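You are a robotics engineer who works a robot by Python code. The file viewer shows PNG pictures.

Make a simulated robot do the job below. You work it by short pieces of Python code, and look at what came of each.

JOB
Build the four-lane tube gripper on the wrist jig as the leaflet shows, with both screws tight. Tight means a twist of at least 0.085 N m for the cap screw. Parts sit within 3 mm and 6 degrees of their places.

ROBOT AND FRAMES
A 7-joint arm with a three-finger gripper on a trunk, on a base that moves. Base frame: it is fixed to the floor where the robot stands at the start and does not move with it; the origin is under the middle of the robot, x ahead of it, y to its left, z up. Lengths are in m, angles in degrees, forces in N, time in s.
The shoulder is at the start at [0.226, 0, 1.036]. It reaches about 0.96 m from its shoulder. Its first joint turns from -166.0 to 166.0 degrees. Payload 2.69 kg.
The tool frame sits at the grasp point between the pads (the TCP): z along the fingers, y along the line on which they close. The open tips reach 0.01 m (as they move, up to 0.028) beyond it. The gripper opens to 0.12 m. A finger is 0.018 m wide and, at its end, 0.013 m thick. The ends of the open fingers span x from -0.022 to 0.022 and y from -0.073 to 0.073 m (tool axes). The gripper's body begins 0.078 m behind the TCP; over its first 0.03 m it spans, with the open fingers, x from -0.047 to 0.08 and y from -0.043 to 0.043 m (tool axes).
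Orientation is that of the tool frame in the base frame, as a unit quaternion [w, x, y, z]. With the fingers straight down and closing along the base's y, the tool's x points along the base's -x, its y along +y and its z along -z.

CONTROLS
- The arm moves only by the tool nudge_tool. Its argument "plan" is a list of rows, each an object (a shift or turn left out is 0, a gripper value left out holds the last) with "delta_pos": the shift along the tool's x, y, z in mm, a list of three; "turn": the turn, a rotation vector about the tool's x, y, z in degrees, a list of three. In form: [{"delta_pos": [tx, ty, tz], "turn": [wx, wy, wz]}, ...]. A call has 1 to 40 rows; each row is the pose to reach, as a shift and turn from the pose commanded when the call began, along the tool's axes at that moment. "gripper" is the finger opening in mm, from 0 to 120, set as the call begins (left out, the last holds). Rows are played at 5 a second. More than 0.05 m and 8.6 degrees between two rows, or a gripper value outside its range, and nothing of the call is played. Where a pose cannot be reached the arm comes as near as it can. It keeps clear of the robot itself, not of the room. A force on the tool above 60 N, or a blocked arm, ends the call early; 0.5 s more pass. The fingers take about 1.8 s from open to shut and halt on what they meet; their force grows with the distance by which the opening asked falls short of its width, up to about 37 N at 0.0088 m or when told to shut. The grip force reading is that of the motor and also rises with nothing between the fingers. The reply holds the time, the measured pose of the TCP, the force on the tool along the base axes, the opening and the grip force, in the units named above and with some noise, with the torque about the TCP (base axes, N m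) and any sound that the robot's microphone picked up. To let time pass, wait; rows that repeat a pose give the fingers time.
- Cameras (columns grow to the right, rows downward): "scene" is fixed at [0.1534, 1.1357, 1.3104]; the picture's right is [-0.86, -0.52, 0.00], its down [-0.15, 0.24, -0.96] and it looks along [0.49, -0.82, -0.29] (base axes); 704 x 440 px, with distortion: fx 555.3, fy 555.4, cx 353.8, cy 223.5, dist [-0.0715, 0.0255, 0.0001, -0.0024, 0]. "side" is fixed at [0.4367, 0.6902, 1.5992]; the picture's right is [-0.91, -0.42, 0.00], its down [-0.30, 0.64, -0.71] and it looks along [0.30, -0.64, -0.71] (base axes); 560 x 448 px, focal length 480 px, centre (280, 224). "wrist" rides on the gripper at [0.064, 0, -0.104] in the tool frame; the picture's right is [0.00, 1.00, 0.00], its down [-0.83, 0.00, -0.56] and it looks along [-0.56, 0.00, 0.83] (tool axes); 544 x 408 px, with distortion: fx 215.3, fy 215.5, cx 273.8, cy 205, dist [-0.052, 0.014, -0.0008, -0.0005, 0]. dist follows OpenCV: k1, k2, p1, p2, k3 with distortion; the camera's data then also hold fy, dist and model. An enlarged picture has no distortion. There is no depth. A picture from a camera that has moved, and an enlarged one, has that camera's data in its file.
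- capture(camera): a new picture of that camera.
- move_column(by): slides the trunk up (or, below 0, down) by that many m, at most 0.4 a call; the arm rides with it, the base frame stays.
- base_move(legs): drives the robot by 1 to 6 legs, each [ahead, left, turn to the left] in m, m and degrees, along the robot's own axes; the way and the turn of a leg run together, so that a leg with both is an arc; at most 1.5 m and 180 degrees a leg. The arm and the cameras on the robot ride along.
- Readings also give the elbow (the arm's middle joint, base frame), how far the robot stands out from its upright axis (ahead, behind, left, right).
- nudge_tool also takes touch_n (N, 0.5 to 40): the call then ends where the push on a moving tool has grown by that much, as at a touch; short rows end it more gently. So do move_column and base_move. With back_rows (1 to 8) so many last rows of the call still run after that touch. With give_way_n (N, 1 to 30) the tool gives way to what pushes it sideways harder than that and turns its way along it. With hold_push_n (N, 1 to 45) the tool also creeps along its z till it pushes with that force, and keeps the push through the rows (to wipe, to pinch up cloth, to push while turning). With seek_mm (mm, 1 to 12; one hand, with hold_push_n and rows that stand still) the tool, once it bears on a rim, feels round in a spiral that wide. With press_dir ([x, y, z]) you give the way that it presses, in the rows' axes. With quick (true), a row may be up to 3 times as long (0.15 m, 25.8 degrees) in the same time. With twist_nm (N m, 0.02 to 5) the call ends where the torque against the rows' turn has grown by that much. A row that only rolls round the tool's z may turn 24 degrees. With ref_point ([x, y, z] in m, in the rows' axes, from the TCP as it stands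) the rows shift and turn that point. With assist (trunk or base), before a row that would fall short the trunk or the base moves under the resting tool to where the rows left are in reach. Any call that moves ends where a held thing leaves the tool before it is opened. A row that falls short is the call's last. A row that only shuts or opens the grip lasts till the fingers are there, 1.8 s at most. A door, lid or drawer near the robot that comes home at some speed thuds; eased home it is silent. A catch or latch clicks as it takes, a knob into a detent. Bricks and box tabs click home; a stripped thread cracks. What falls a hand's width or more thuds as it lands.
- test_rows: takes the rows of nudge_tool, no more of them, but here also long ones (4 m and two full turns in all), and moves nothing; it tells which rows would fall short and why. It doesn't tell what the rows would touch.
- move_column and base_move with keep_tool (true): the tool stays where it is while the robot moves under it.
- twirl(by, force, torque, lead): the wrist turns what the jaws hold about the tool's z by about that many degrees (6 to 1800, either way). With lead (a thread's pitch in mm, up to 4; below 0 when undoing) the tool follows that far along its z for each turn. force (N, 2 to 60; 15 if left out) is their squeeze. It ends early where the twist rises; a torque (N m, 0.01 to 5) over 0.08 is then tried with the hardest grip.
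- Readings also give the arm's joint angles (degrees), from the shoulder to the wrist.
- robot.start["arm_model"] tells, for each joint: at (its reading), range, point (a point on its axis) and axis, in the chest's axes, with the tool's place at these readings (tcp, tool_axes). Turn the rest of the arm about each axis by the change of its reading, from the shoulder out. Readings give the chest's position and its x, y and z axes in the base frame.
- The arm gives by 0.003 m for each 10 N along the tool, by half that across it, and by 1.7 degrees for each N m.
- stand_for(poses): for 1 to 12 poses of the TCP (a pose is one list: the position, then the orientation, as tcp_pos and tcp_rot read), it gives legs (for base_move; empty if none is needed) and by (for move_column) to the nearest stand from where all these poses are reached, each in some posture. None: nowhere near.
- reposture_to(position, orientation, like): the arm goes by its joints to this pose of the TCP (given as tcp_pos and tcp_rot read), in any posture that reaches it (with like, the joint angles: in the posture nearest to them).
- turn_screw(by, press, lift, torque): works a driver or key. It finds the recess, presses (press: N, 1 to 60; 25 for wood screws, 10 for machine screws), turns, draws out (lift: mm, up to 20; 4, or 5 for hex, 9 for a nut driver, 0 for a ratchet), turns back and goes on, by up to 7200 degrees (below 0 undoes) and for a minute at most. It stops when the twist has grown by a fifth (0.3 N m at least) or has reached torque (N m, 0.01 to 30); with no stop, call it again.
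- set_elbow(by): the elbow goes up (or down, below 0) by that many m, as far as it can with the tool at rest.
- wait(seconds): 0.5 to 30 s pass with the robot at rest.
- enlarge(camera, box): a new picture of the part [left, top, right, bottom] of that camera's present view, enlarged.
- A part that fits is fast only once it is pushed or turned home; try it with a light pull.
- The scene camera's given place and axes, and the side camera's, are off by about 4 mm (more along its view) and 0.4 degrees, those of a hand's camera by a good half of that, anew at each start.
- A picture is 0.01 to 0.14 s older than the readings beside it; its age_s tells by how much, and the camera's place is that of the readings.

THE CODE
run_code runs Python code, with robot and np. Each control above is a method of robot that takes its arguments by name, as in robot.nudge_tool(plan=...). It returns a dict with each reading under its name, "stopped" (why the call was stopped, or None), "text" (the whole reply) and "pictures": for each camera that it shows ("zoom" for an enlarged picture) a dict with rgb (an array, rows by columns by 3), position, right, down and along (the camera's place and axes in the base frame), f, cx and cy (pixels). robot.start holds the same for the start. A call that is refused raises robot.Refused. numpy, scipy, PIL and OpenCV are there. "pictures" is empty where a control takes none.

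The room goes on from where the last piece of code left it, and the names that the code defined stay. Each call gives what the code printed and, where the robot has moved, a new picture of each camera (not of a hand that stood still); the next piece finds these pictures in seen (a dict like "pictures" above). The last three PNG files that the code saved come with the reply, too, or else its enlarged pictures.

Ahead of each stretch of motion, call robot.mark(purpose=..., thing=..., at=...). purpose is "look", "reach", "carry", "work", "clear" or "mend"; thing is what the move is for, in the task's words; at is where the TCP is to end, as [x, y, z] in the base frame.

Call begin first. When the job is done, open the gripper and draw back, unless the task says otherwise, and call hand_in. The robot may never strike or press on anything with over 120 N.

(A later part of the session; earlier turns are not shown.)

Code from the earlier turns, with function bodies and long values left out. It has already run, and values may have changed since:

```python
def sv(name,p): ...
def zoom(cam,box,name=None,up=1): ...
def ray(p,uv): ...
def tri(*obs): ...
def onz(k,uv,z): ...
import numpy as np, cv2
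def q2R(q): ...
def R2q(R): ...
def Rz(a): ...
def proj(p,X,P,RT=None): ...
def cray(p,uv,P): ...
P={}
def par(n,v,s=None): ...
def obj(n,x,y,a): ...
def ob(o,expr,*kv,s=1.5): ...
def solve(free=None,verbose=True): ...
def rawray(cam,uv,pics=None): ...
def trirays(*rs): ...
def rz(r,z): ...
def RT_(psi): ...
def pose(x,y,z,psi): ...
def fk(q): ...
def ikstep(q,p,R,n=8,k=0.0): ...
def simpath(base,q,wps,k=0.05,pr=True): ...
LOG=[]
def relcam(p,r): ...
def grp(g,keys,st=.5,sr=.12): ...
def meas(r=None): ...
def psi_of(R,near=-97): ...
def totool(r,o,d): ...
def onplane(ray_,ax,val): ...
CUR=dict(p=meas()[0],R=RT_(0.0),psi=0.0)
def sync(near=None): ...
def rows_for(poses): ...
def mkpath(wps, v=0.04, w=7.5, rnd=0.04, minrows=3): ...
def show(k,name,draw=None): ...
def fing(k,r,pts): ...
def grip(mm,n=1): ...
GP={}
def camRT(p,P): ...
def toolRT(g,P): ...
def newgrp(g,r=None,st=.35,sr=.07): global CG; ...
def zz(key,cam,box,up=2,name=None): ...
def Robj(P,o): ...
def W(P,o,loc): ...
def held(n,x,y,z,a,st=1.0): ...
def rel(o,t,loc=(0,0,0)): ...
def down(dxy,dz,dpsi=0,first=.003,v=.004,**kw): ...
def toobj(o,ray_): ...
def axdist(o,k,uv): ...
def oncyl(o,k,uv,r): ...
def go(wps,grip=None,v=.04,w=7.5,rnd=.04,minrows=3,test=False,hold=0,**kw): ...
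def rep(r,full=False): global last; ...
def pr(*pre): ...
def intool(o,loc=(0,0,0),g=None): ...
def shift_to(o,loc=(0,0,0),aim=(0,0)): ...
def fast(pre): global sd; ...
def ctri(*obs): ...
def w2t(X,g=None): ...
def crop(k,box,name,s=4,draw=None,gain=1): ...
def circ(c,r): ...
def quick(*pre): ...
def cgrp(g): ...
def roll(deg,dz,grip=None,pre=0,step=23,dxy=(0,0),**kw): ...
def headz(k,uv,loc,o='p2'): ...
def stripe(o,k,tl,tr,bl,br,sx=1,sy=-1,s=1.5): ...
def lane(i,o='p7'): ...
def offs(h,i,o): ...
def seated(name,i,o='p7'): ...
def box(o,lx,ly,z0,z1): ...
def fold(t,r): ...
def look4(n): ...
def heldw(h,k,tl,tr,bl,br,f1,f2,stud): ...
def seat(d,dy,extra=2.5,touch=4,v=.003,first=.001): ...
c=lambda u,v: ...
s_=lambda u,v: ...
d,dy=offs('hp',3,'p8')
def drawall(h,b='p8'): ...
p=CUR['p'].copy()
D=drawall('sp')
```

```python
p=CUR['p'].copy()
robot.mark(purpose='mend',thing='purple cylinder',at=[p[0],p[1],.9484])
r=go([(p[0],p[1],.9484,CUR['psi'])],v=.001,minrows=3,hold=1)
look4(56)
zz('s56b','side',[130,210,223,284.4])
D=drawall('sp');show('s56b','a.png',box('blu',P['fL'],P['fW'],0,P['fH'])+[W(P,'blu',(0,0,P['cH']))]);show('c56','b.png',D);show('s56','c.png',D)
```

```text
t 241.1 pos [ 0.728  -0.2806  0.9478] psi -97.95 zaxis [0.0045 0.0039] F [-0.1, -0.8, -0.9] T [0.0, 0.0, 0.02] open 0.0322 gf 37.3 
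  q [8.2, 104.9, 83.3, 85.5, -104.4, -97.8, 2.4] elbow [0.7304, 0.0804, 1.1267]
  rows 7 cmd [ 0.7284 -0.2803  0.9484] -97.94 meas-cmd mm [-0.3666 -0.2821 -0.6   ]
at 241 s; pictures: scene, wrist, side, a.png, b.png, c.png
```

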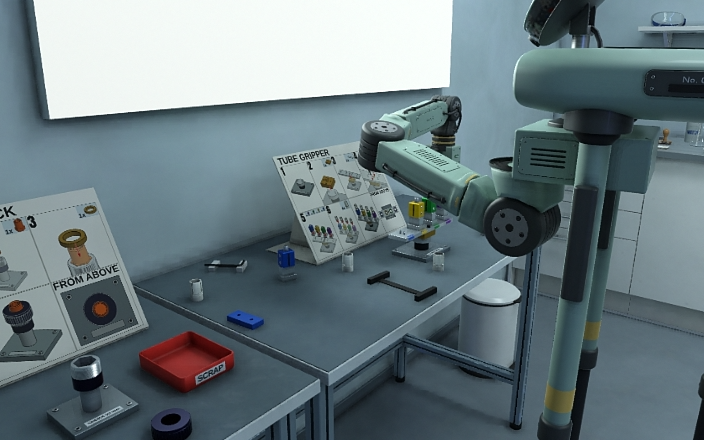

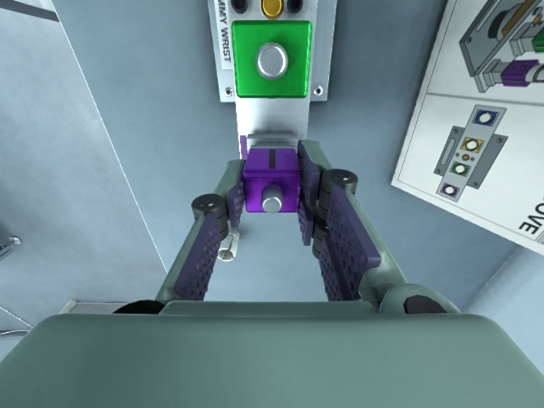

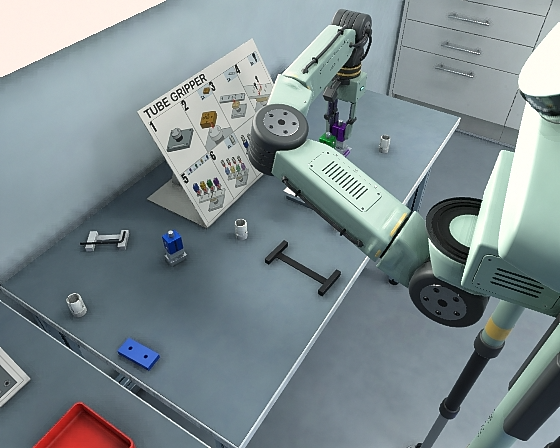

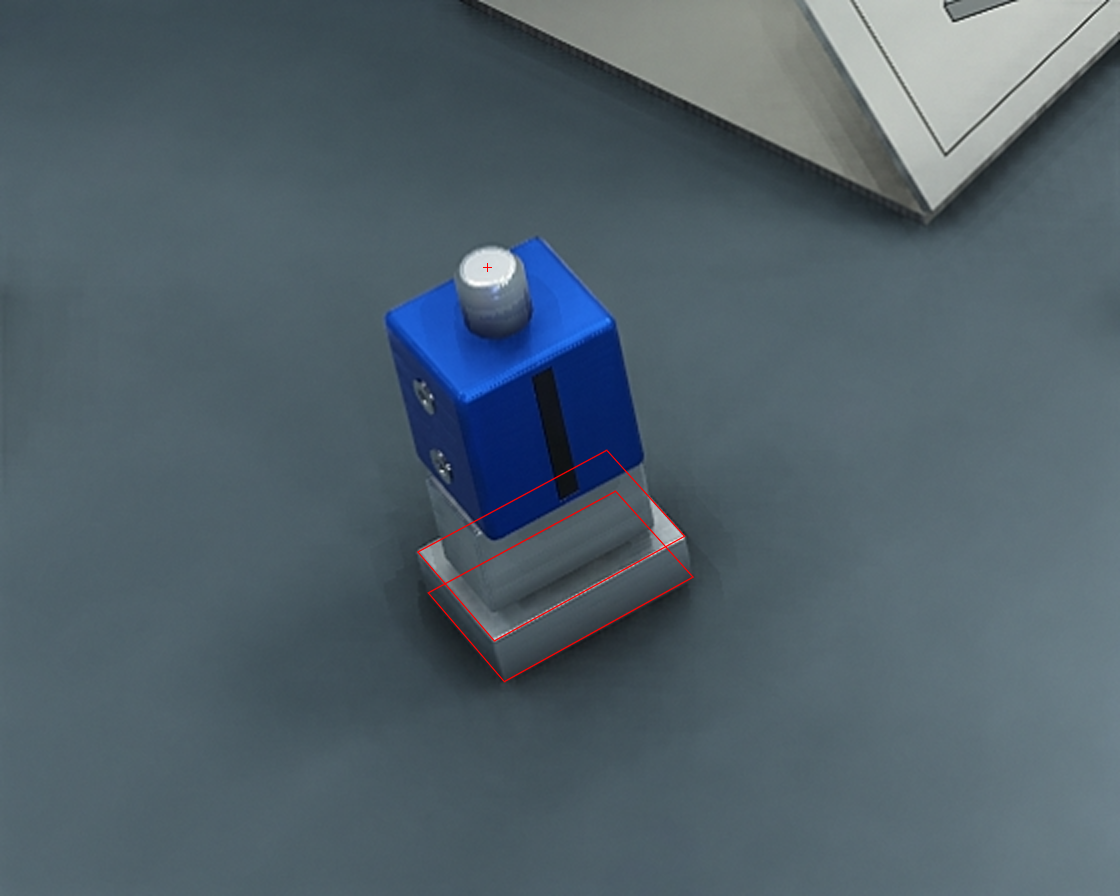

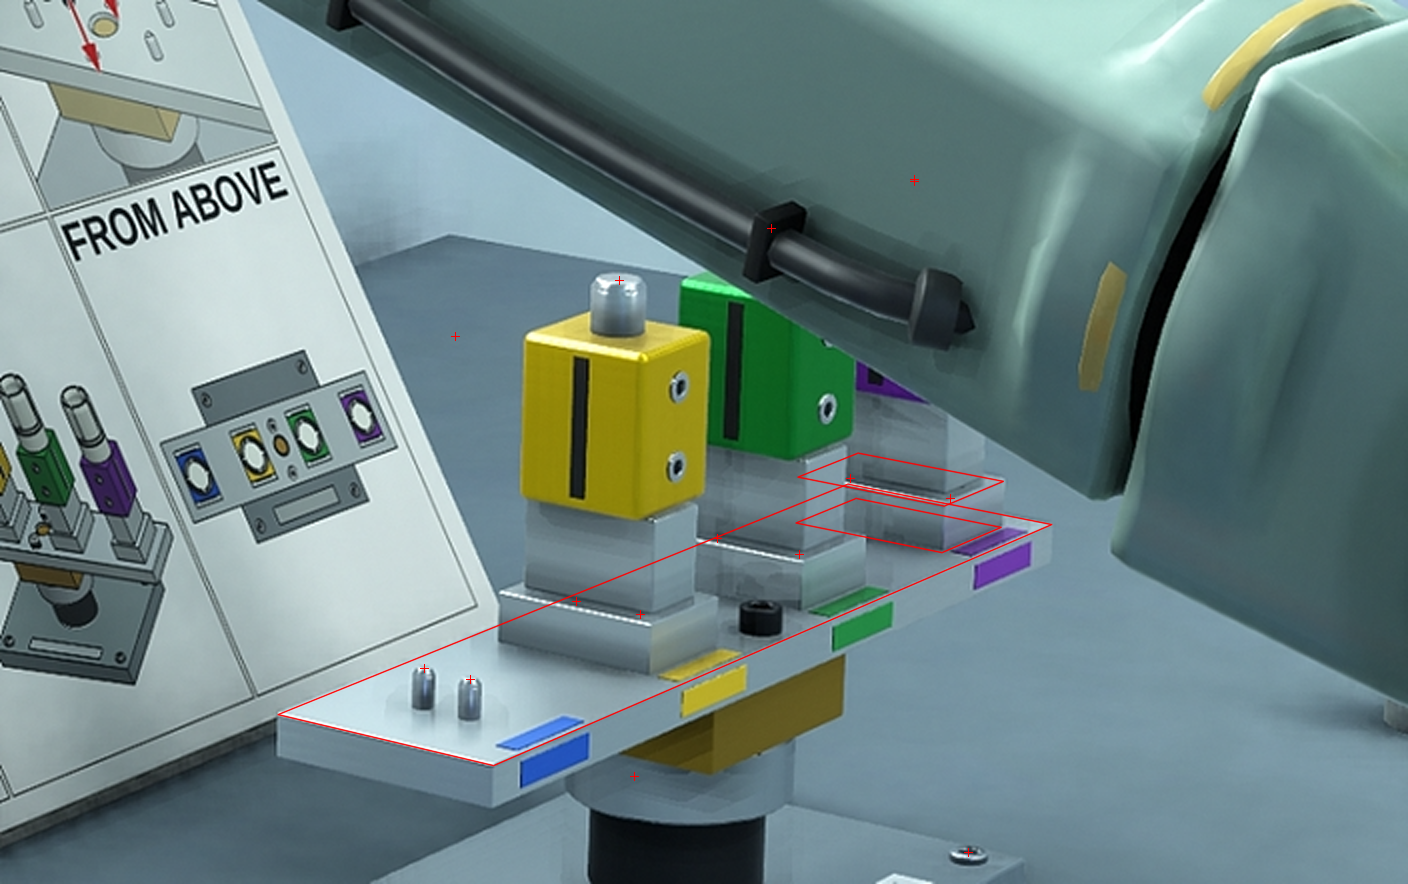

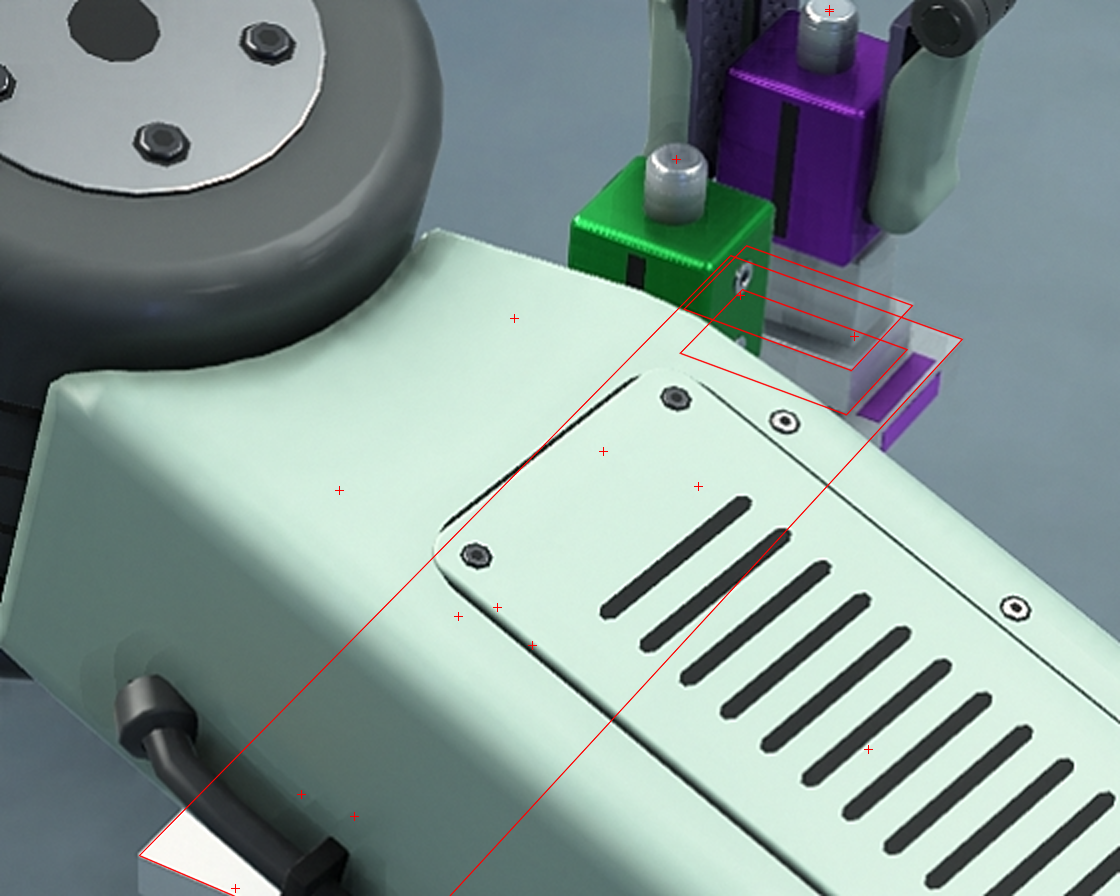

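```python
ps=P['blu_a']+90
T=np.array([P['blu_x'],P['blu_y']])*1e-3-(RT_(ps)@[-.0005,.0002,0])[:2]
p=CUR['p'].copy()
wp=[(p[0],p[1],1.012,CUR['psi']),(.80,-.10,1.015,-72),(.90,.09,.985,-36),(T[0],T[1],.955,ps),(T[0],T[1],.922,ps)]
go(wp,rnd=.02,test=True)
robot.mark(purpose='clear',thing='purple cylinder',at=[p[0],p[1],1.01])
r=grip(50)
zz('c57','scene',[365,175,482,248]);show('c57','b.png',drawall('sp'))
```

```text
17 every row is in reach
t 241.9 pos [ 0.728  -0.2807  0.9479] psi -97.95 zaxis [0.0045 0.0039] F [0.2, -0.3, 0.5] T [-0.04, 0.0, 0.01] open 0.0504 gf 0.2 
  q [8.2, 104.9, 83.3, 85.5, -104.4, -97.8, 2.4] elbow [0.7311, 0.0797, 1.1265]
  >> mean force: [0.27, 0.15, -0.42]
at 242 s; pictures: scene, wrist, side, b.png
```

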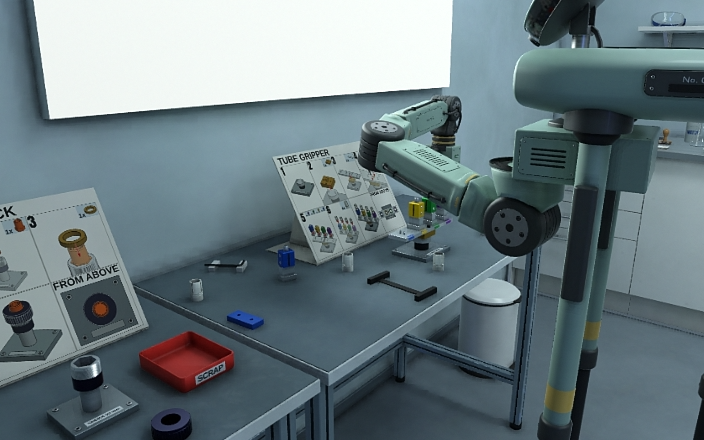

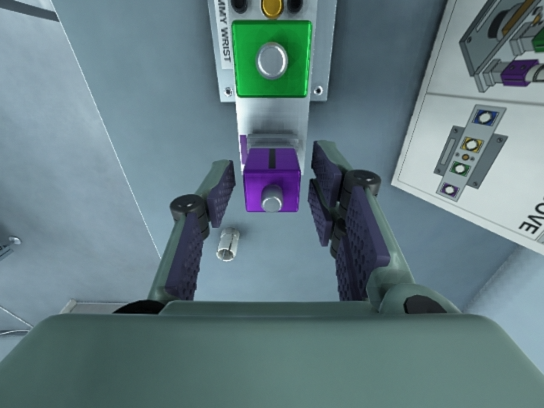

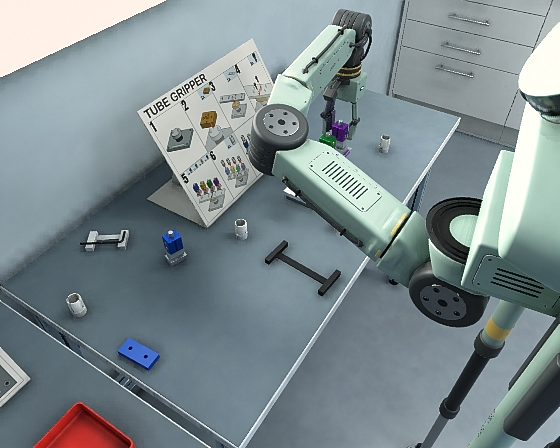

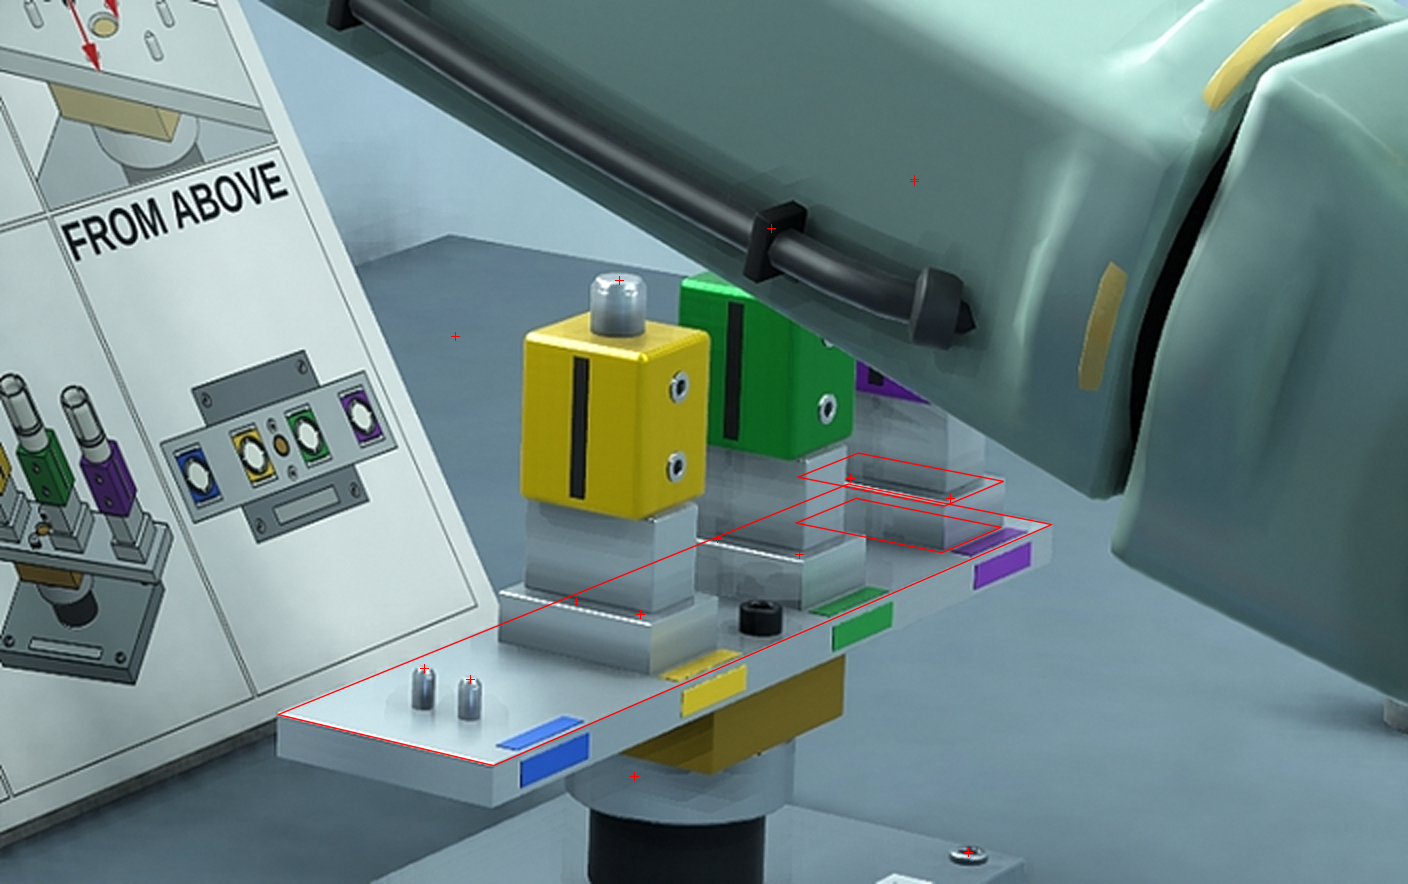

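```python
robot.mark(purpose='reach',thing='blue cylinder',at=[T[0],T[1],.873])
r=go(wp,rnd=.02,hold=2)
newgrp('g58',st=1.0,sr=.25);GP['g58']=(CUR['p'].copy(),CUR['R'].copy())
zz('w58','wrist',[205,90,345,195]);zz('c58','scene',[230,225,347,298]);zz('s58','side',[272,120,365,194.4])
D=box('blu',P['fL'],P['fW'],0,P['fH'])+[W(P,'blu',(0,0,P['cH']))]
show('w58','a.png',D);show('c58','b.png',D);show('s58','c.png',drawall('sp'))
```

```text
t 245.8 pos [0.9382 0.1549 0.9245] psi -25.65 zaxis [ 0.0015 -0.0024] F [0.2, -0.8, 0.2] T [-0.01, 0.01, 0.01] open 0.0504 gf 0.0 
  q [-45.1, 101.5, 82.7, 89.2, -101.5, -97.3, -20.0] elbow [0.6625, 0.3853, 1.106]
  >> mean force: [0.03, 0.09, 0.07]
  rows 19 cmd [0.9391 0.1542 0.922 ] -25.52 meas-cmd mm [-0.8778  0.7483  2.5   ]
at 246 s; pictures: scene, wrist, side, a.png, b.png, c.png
```

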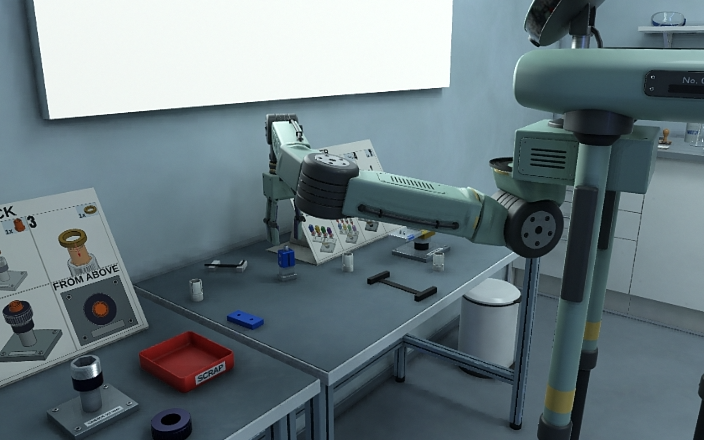

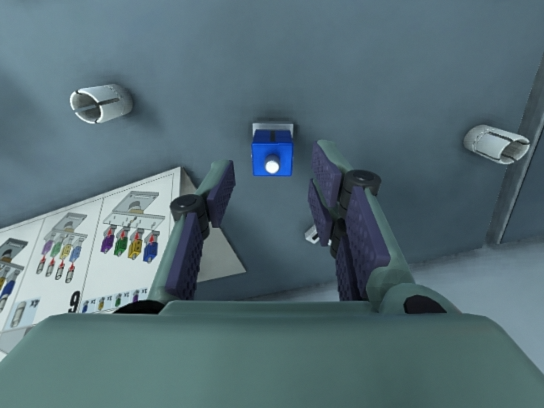

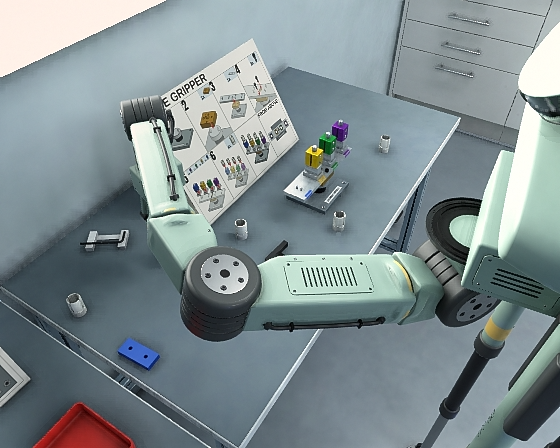

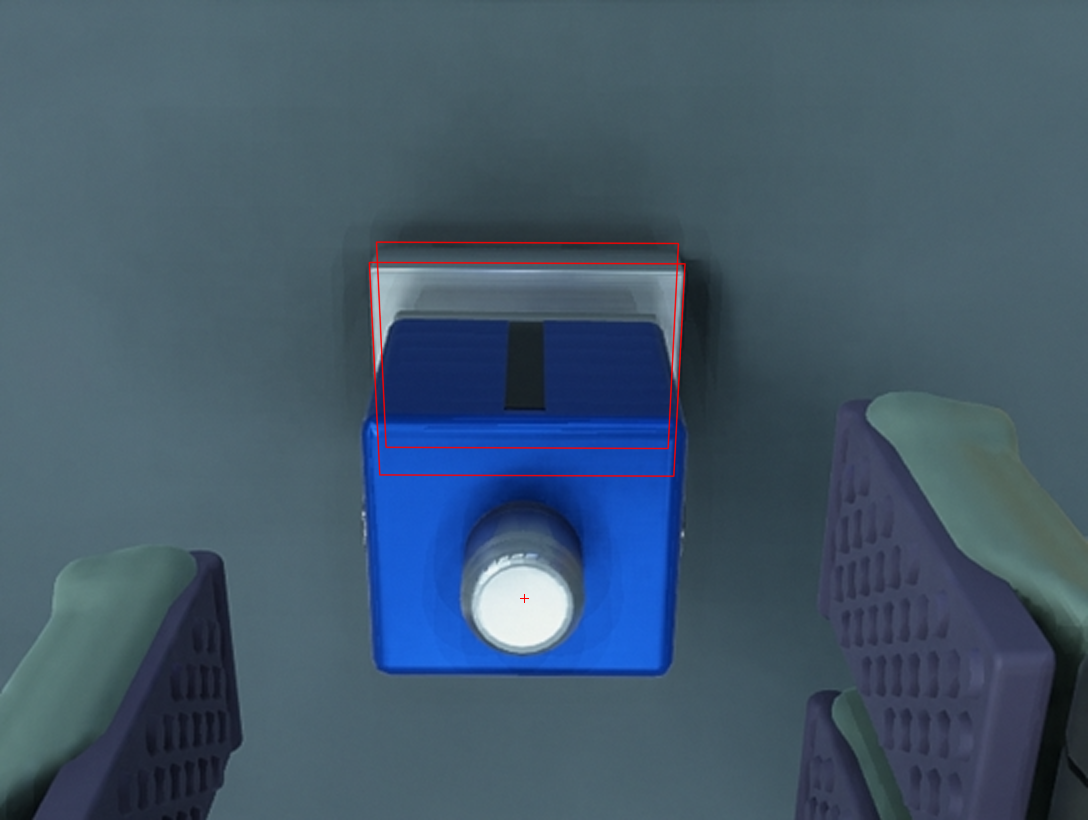

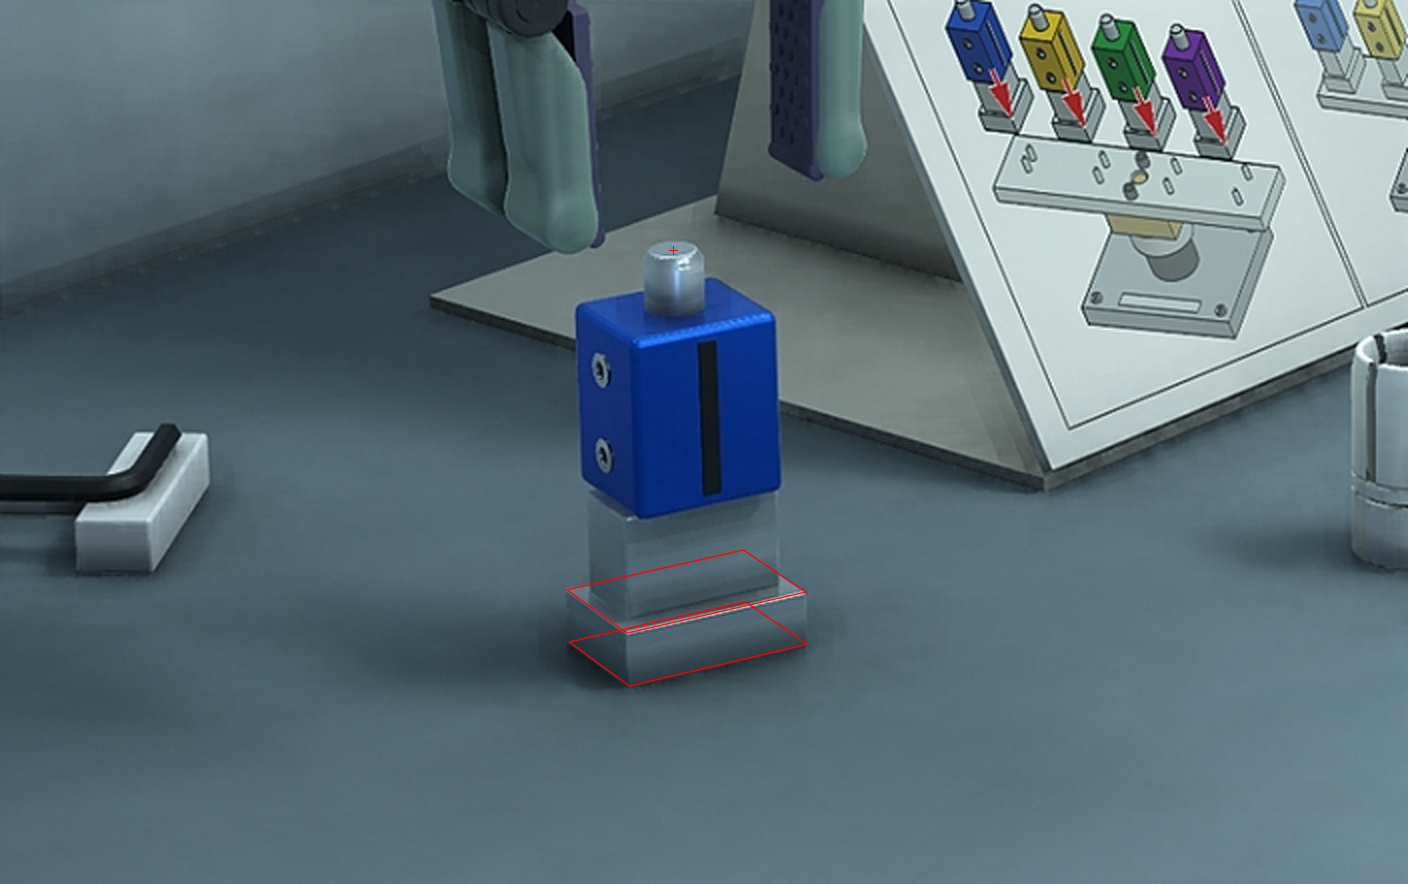

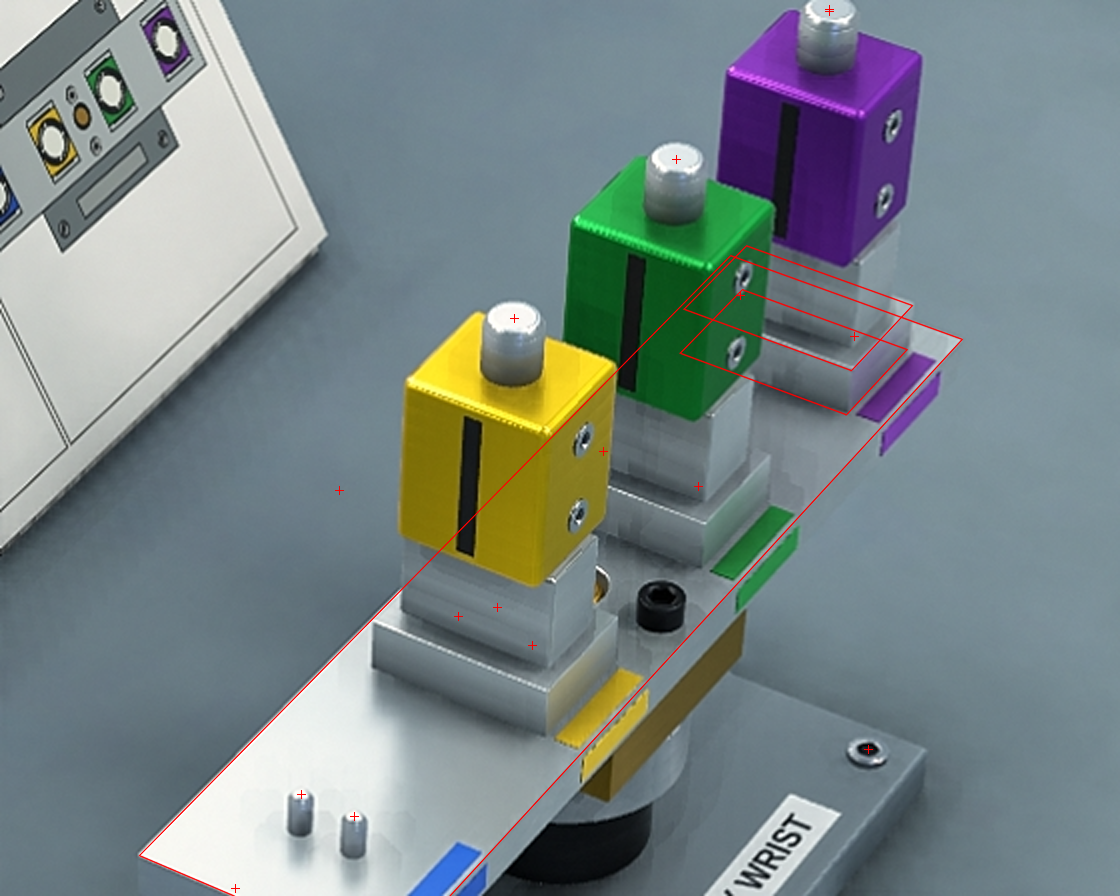

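```python
stripe('blu','w58',(505,409),(545,409),(509,322),(543,322),sx=-1)
ob('blu','(fL,-fW,fH)',('w58',(370,268)));ob('blu','(-fL,-fW,fH)',('w58',(683,269)));ob('blu','(0,0,cH)',('w58',(522,604)),s=2)
quick('g58_')
d=shift_to('blu',(0,0,60),aim=(-.6,.2));print(d,intool('blu'))
zz('w58a','wrist',[55,70,145,137.5],name='b.png');zz('w58b','wrist',[450,110,540,177.5],name='c.png')
p=CUR['p'];zg=.8725-P['g58_t2']*1e-3
r=go([(p[0]+d[0],p[1]+d[1],.90,CUR['psi']),(p[0]+d[0],p[1]+d[1],zg,CUR['psi'])],v=.018,rnd=.01)
r=grip(20)
cgrp('g59');zz('w59','wrist',[205,110,345,215],name='a.png')
```

```text
rms 0.6202573371510393
g58_t0=-0.90(0.31)  g58_r0=-0.01(0.13)  g58_t1=0.44(0.22)  g58_r1=-0.01(0.14)  g58_t2=0.54(0.74)  g58_r2=0.02(0.21)
[ 0.0008 -0.0004] (array([ -1.4664,   0.197 , 122.5461]), np.float64(-25.502403036732797))
t 247.4 pos [0.9399 0.1552 0.8741] psi -25.65 zaxis [ 0.0015 -0.0024] F [0.0, 0.0, 0.1] T [0.02, -0.02, 0.01] open 0.0504 gf 0.1 
  q [-45.5, 98.1, 86.4, 91.2, -98.2, -93.3, -20.6] elbow [0.6655, 0.3886, 1.0841]
  rows 6 cmd [0.9399 0.1538 0.872 ] -25.52 meas-cmd mm [0.0278 1.4323 2.1351]
t 248.4 pos [0.94   0.1553 0.874 ] psi -25.65 zaxis [ 0.0015 -0.0024] F [-0.1, -0.3, 0.4] T [0.02, 0.01, 0.0] open 0.032 gf 35.0 
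  q [-45.5, 98.1, 86.4, 91.2, -98.2, -93.3, -20.6] elbow [0.6655, 0.3886, 1.0841]
  >> mean force: [-0.12, -0.05, 0.07]
at 248 s; pictures: scene, wrist, side, b.png, c.png, a.png
```

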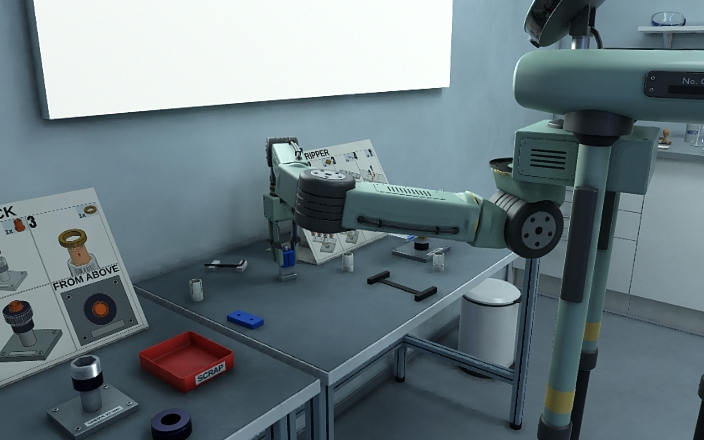

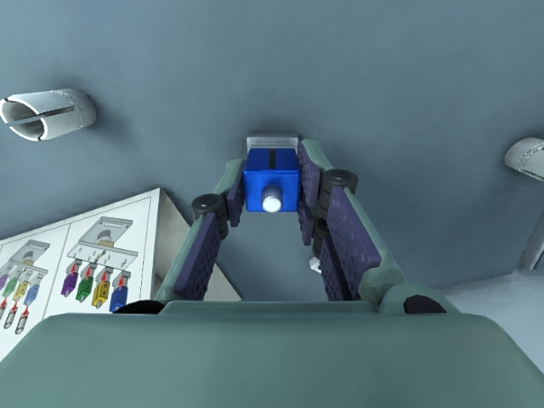

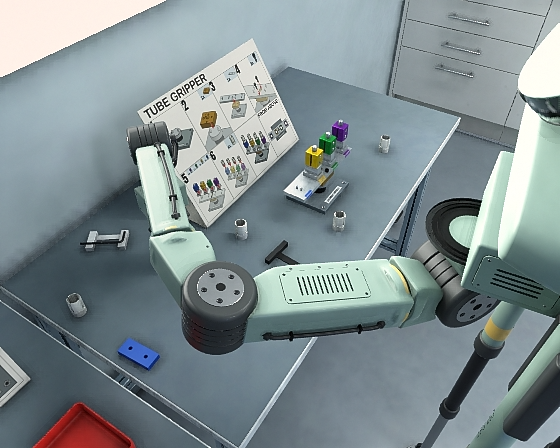

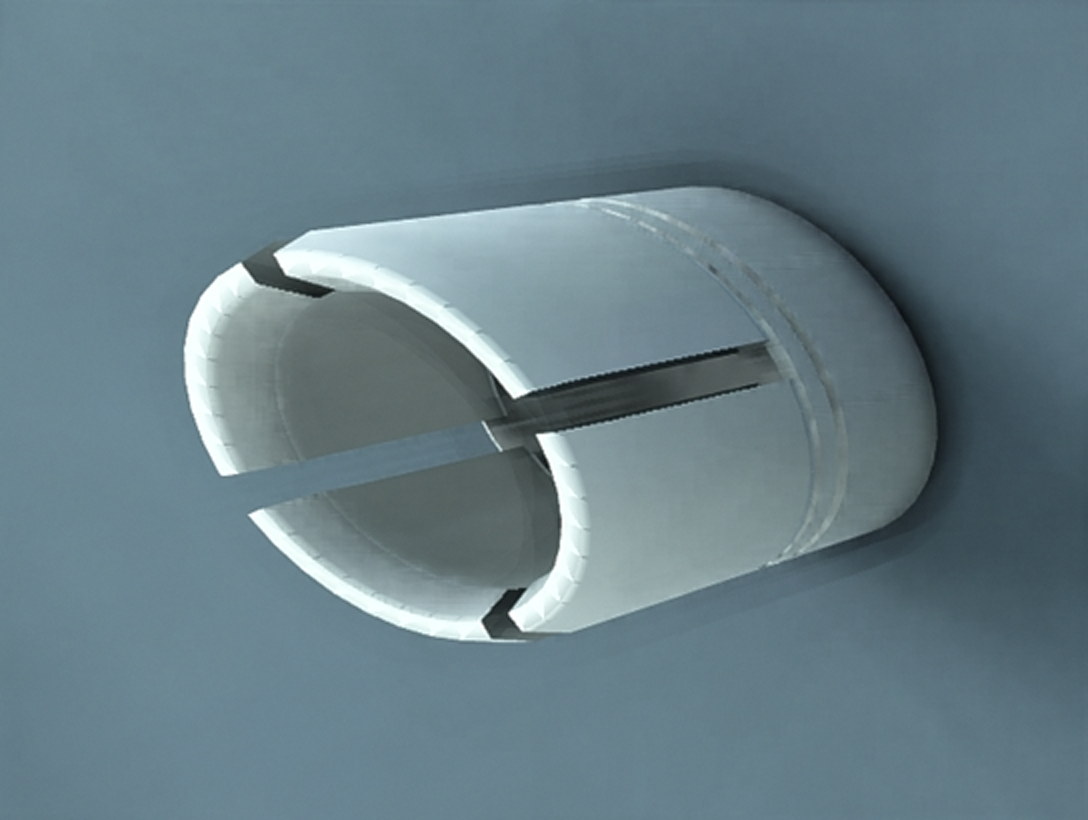

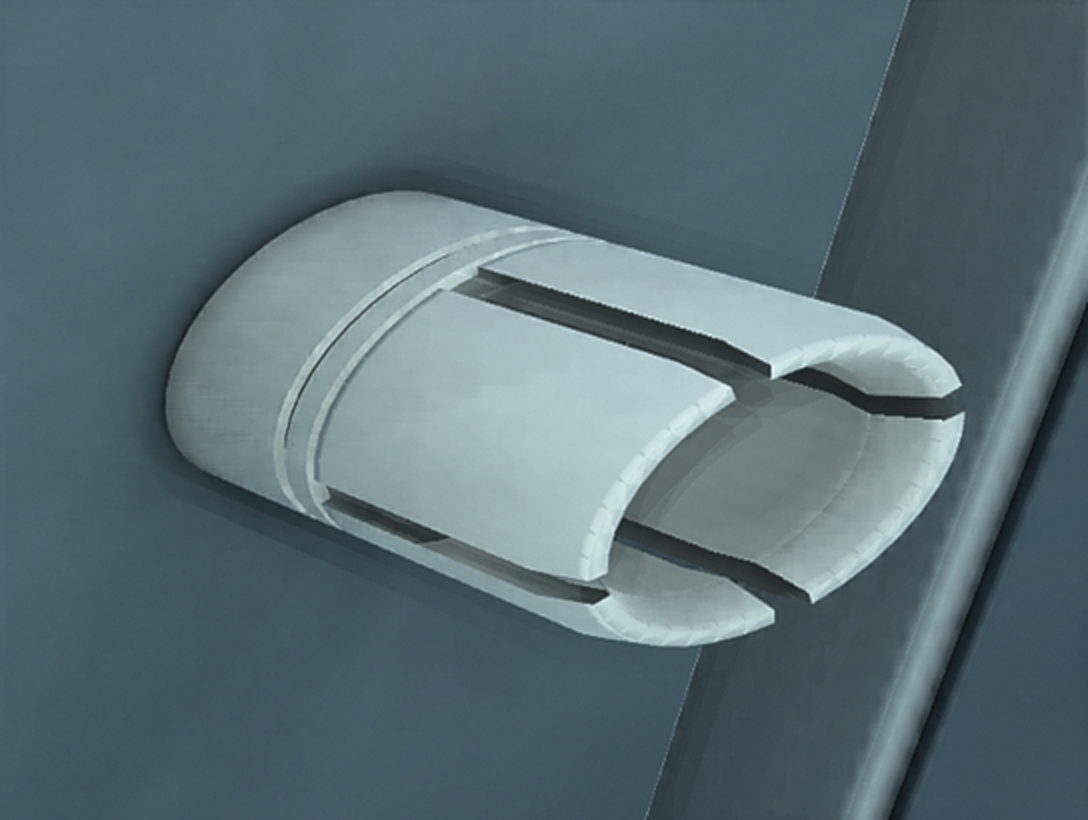

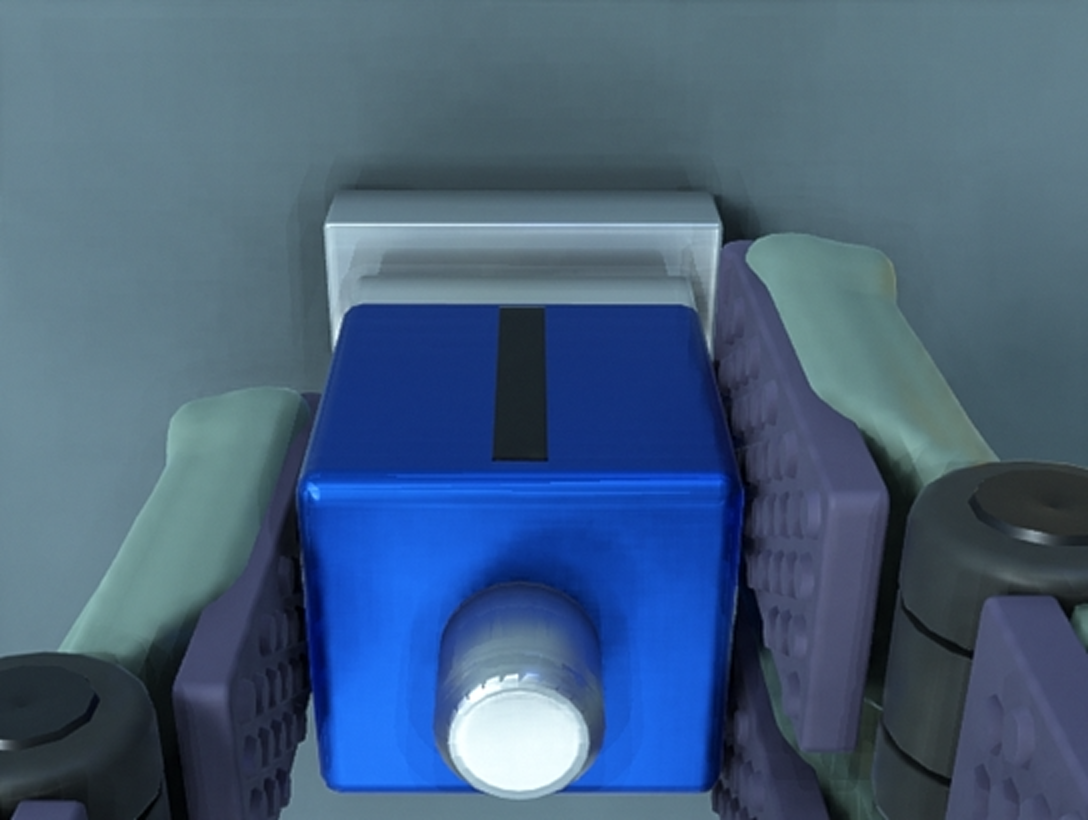

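```python
ps=P['p8_a'];L=lane(0,'p8')
T=L-RT_(ps)@[-.0008,.0001,0]+[-.0003,-.0006,0];zs=.9485
print(T,zs)
robot.mark(purpose='carry',thing='blue cylinder',at=[T[0],T[1],zs])
p=CUR['p']
r=go([(p[0],p[1],.91,CUR['psi']),(.86,.06,.985,-58),(T[0],T[1],.99,ps),(T[0],T[1],zs+.0135,ps)],v=.035,rnd=.025,hold=3)
look4(60)
held('hbl',L[0]*1e3,L[1]*1e3,88.8,ps-90,.6)
D=drawall('hbl');show('v60','a.png',D);show('c60','b.png',D);show('s60','c.png',D)
```

```text
[ 0.7544 -0.0927  0.8753] 0.9485
t 251.9 pos [ 0.7545 -0.094   0.9625] psi -98.03 zaxis [0.0017 0.0041] F [0.4, 0.6, -1.3] T [-0.01, 0.02, -0.01] open 0.032 gf 36.5 
  q [-22.0, 103.9, 74.4, 109.2, -108.4, -99.9, 7.2] elbow [0.7251, 0.2572, 1.1252]
  >> mean force: [0.17, 0.19, -1.2]
  rows 17 cmd [ 0.7544 -0.0927  0.962 ] -97.84 meas-cmd mm [ 0.1196 -1.2746  0.5   ]
at 252 s; pictures: scene, wrist, side, a.png, b.png, c.png
```

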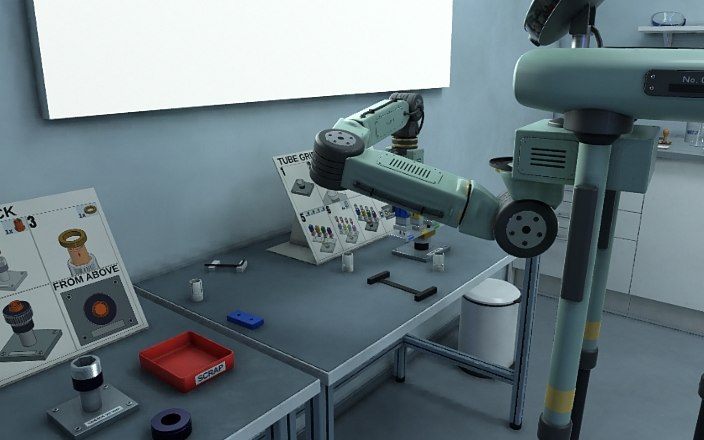

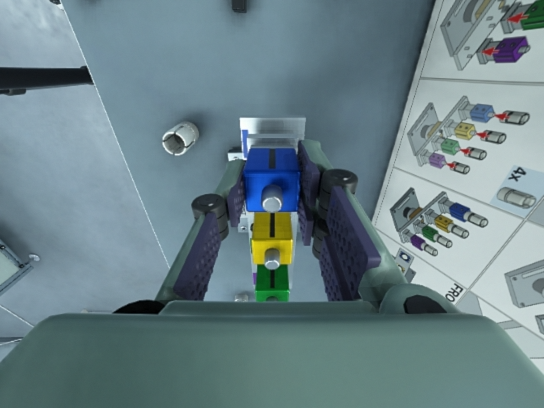

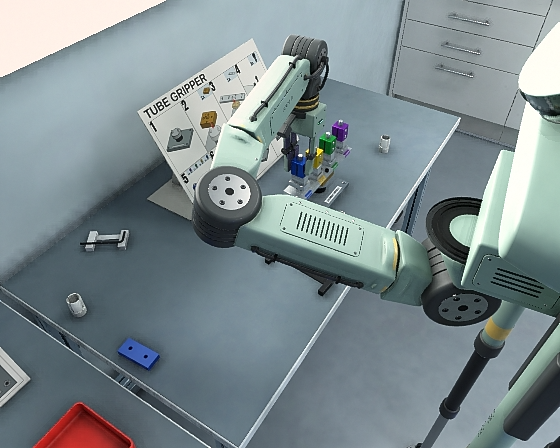

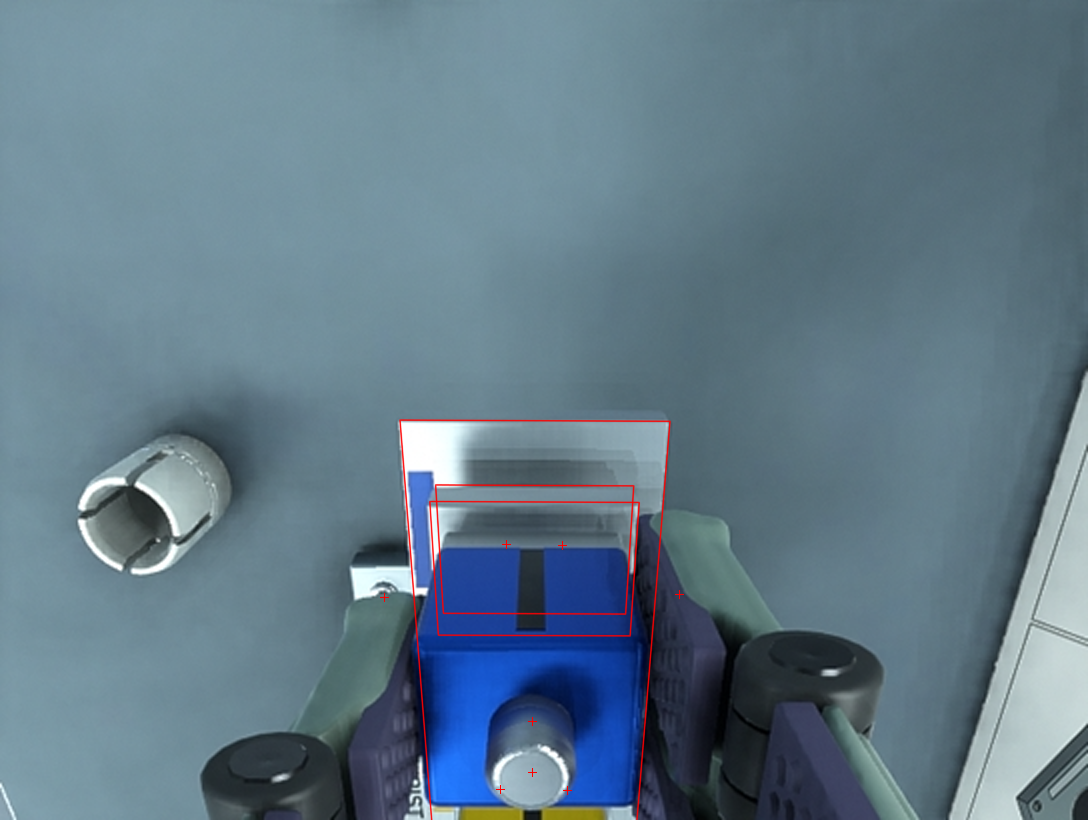

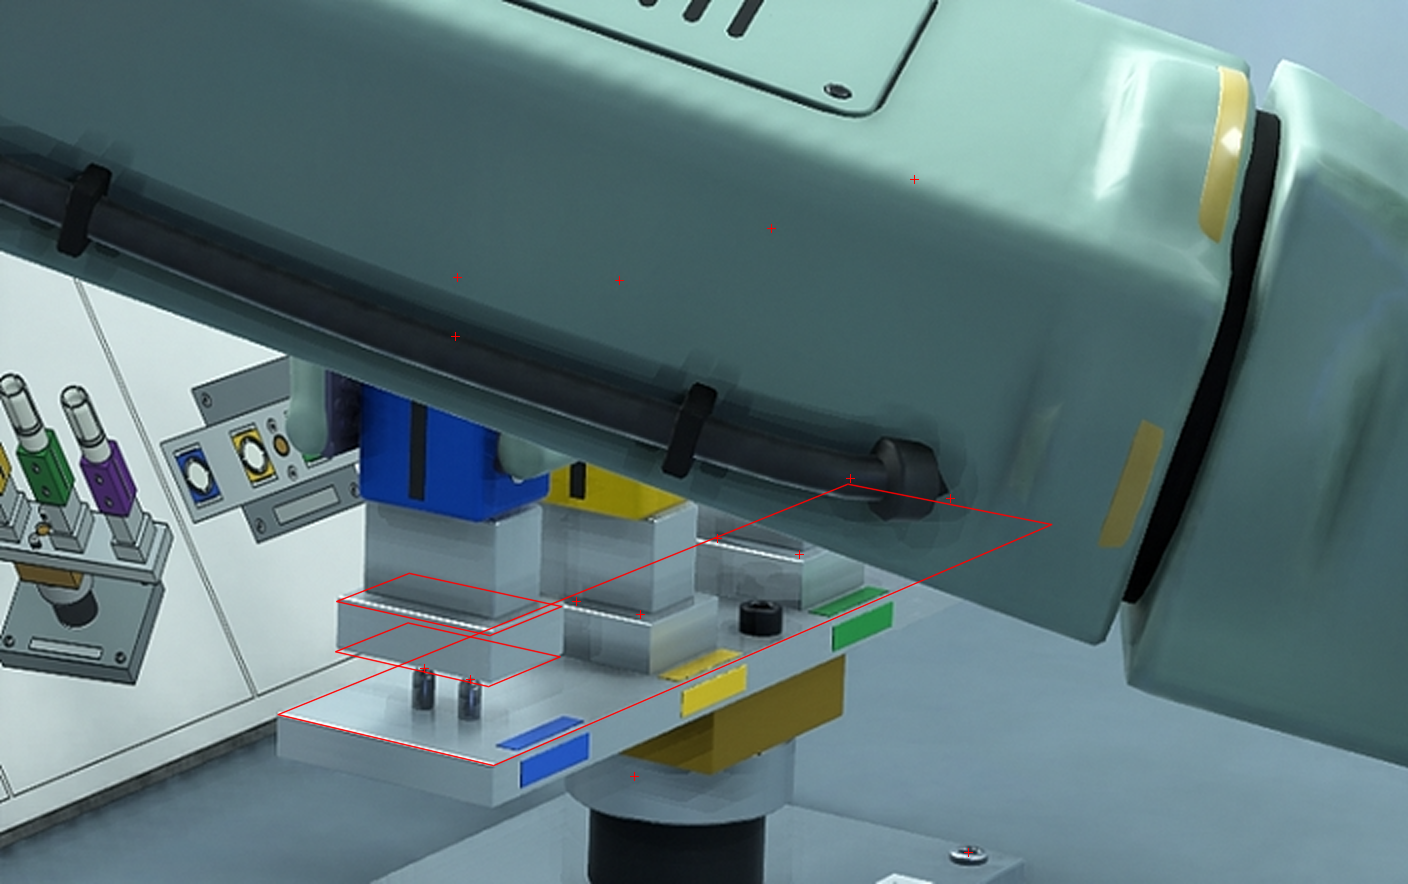

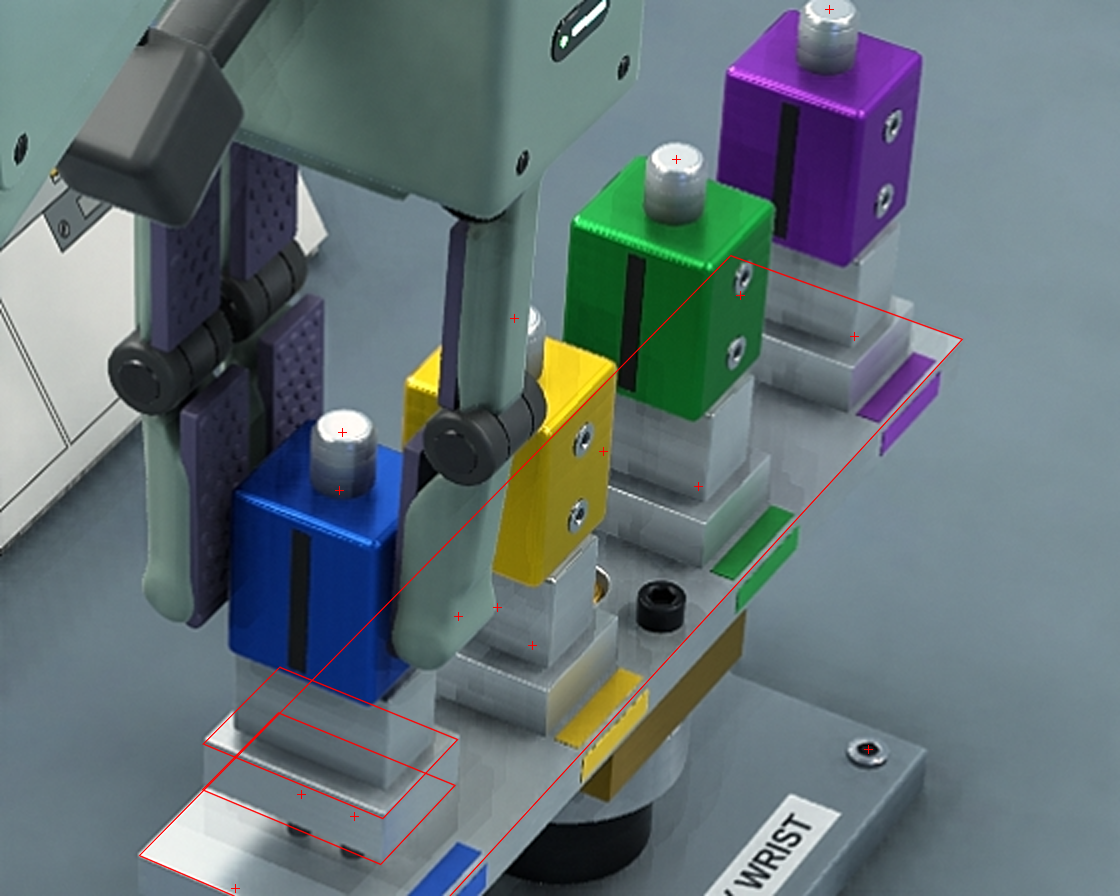

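```python
heldw('hbl','w60',(492,460),(548,460),(499,308),(544,308),(325,226),(722,226),(519,742))
ob('hbl','(-fL,-fW,fH)',('c60',(337,598)),('s60',(205,738)));ob('hbl','(fL,-fW,fH)',('c60',(493,630)),('s60',(385,813)));ob('hbl','(fL,fW,fH)',('c60',(564,603)),('s60',(459,733)))
stripe('hbl','s60',(293,529),(310,536),(288,668),(305,675));ob('hbl','(0,0,cH)',('s60',(343,425)))
stripe('hbl','c60',None,None,(409,497),(423,500))
ob('p8','(-rL,-rW,rH)',('v60',(400,421)));ob('p8','(-rL,rW,rH)',('v60',(670,421)))
zz('x60','wrist',[205,195,345,300],name='c.png')
quick('hbl_','g60_')
d,dy=offs('hbl',0,'p8')
D=drawall('hbl');show('w60','a.png',D);crop('c60',(260,480,660,800),'b.png',3,D);show('x60','c.png',D)
```

```text
rms 0.48410640808790184
g60_t0=-0.01(0.18)  g60_r0=0.11(0.15)  g60_t1=-0.05(0.28)  g60_r1=0.01(0.13)  g60_t2=-0.06(0.48)  g60_r2=-0.02(0.17)  hbl_x=754.39(0.15)  hbl_y=-93.32(0.21)  hbl_a=-187.59(0.27)  hbl_z=89.85(0.19)  hbl_rx=-0.03(0.17)  hbl_ry=0.07(0.14)
foot minus lane [-0.2771 -0.3919 14.534 ] yaw 0.2504404274721139 tilt -0.032094694744462464 0.07452250776075044 in tool (array([-0.6769,  0.1291, 72.0974]), np.float64(-97.86555125221267))
at 252 s; pictures: a.png, b.png, c.png
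```

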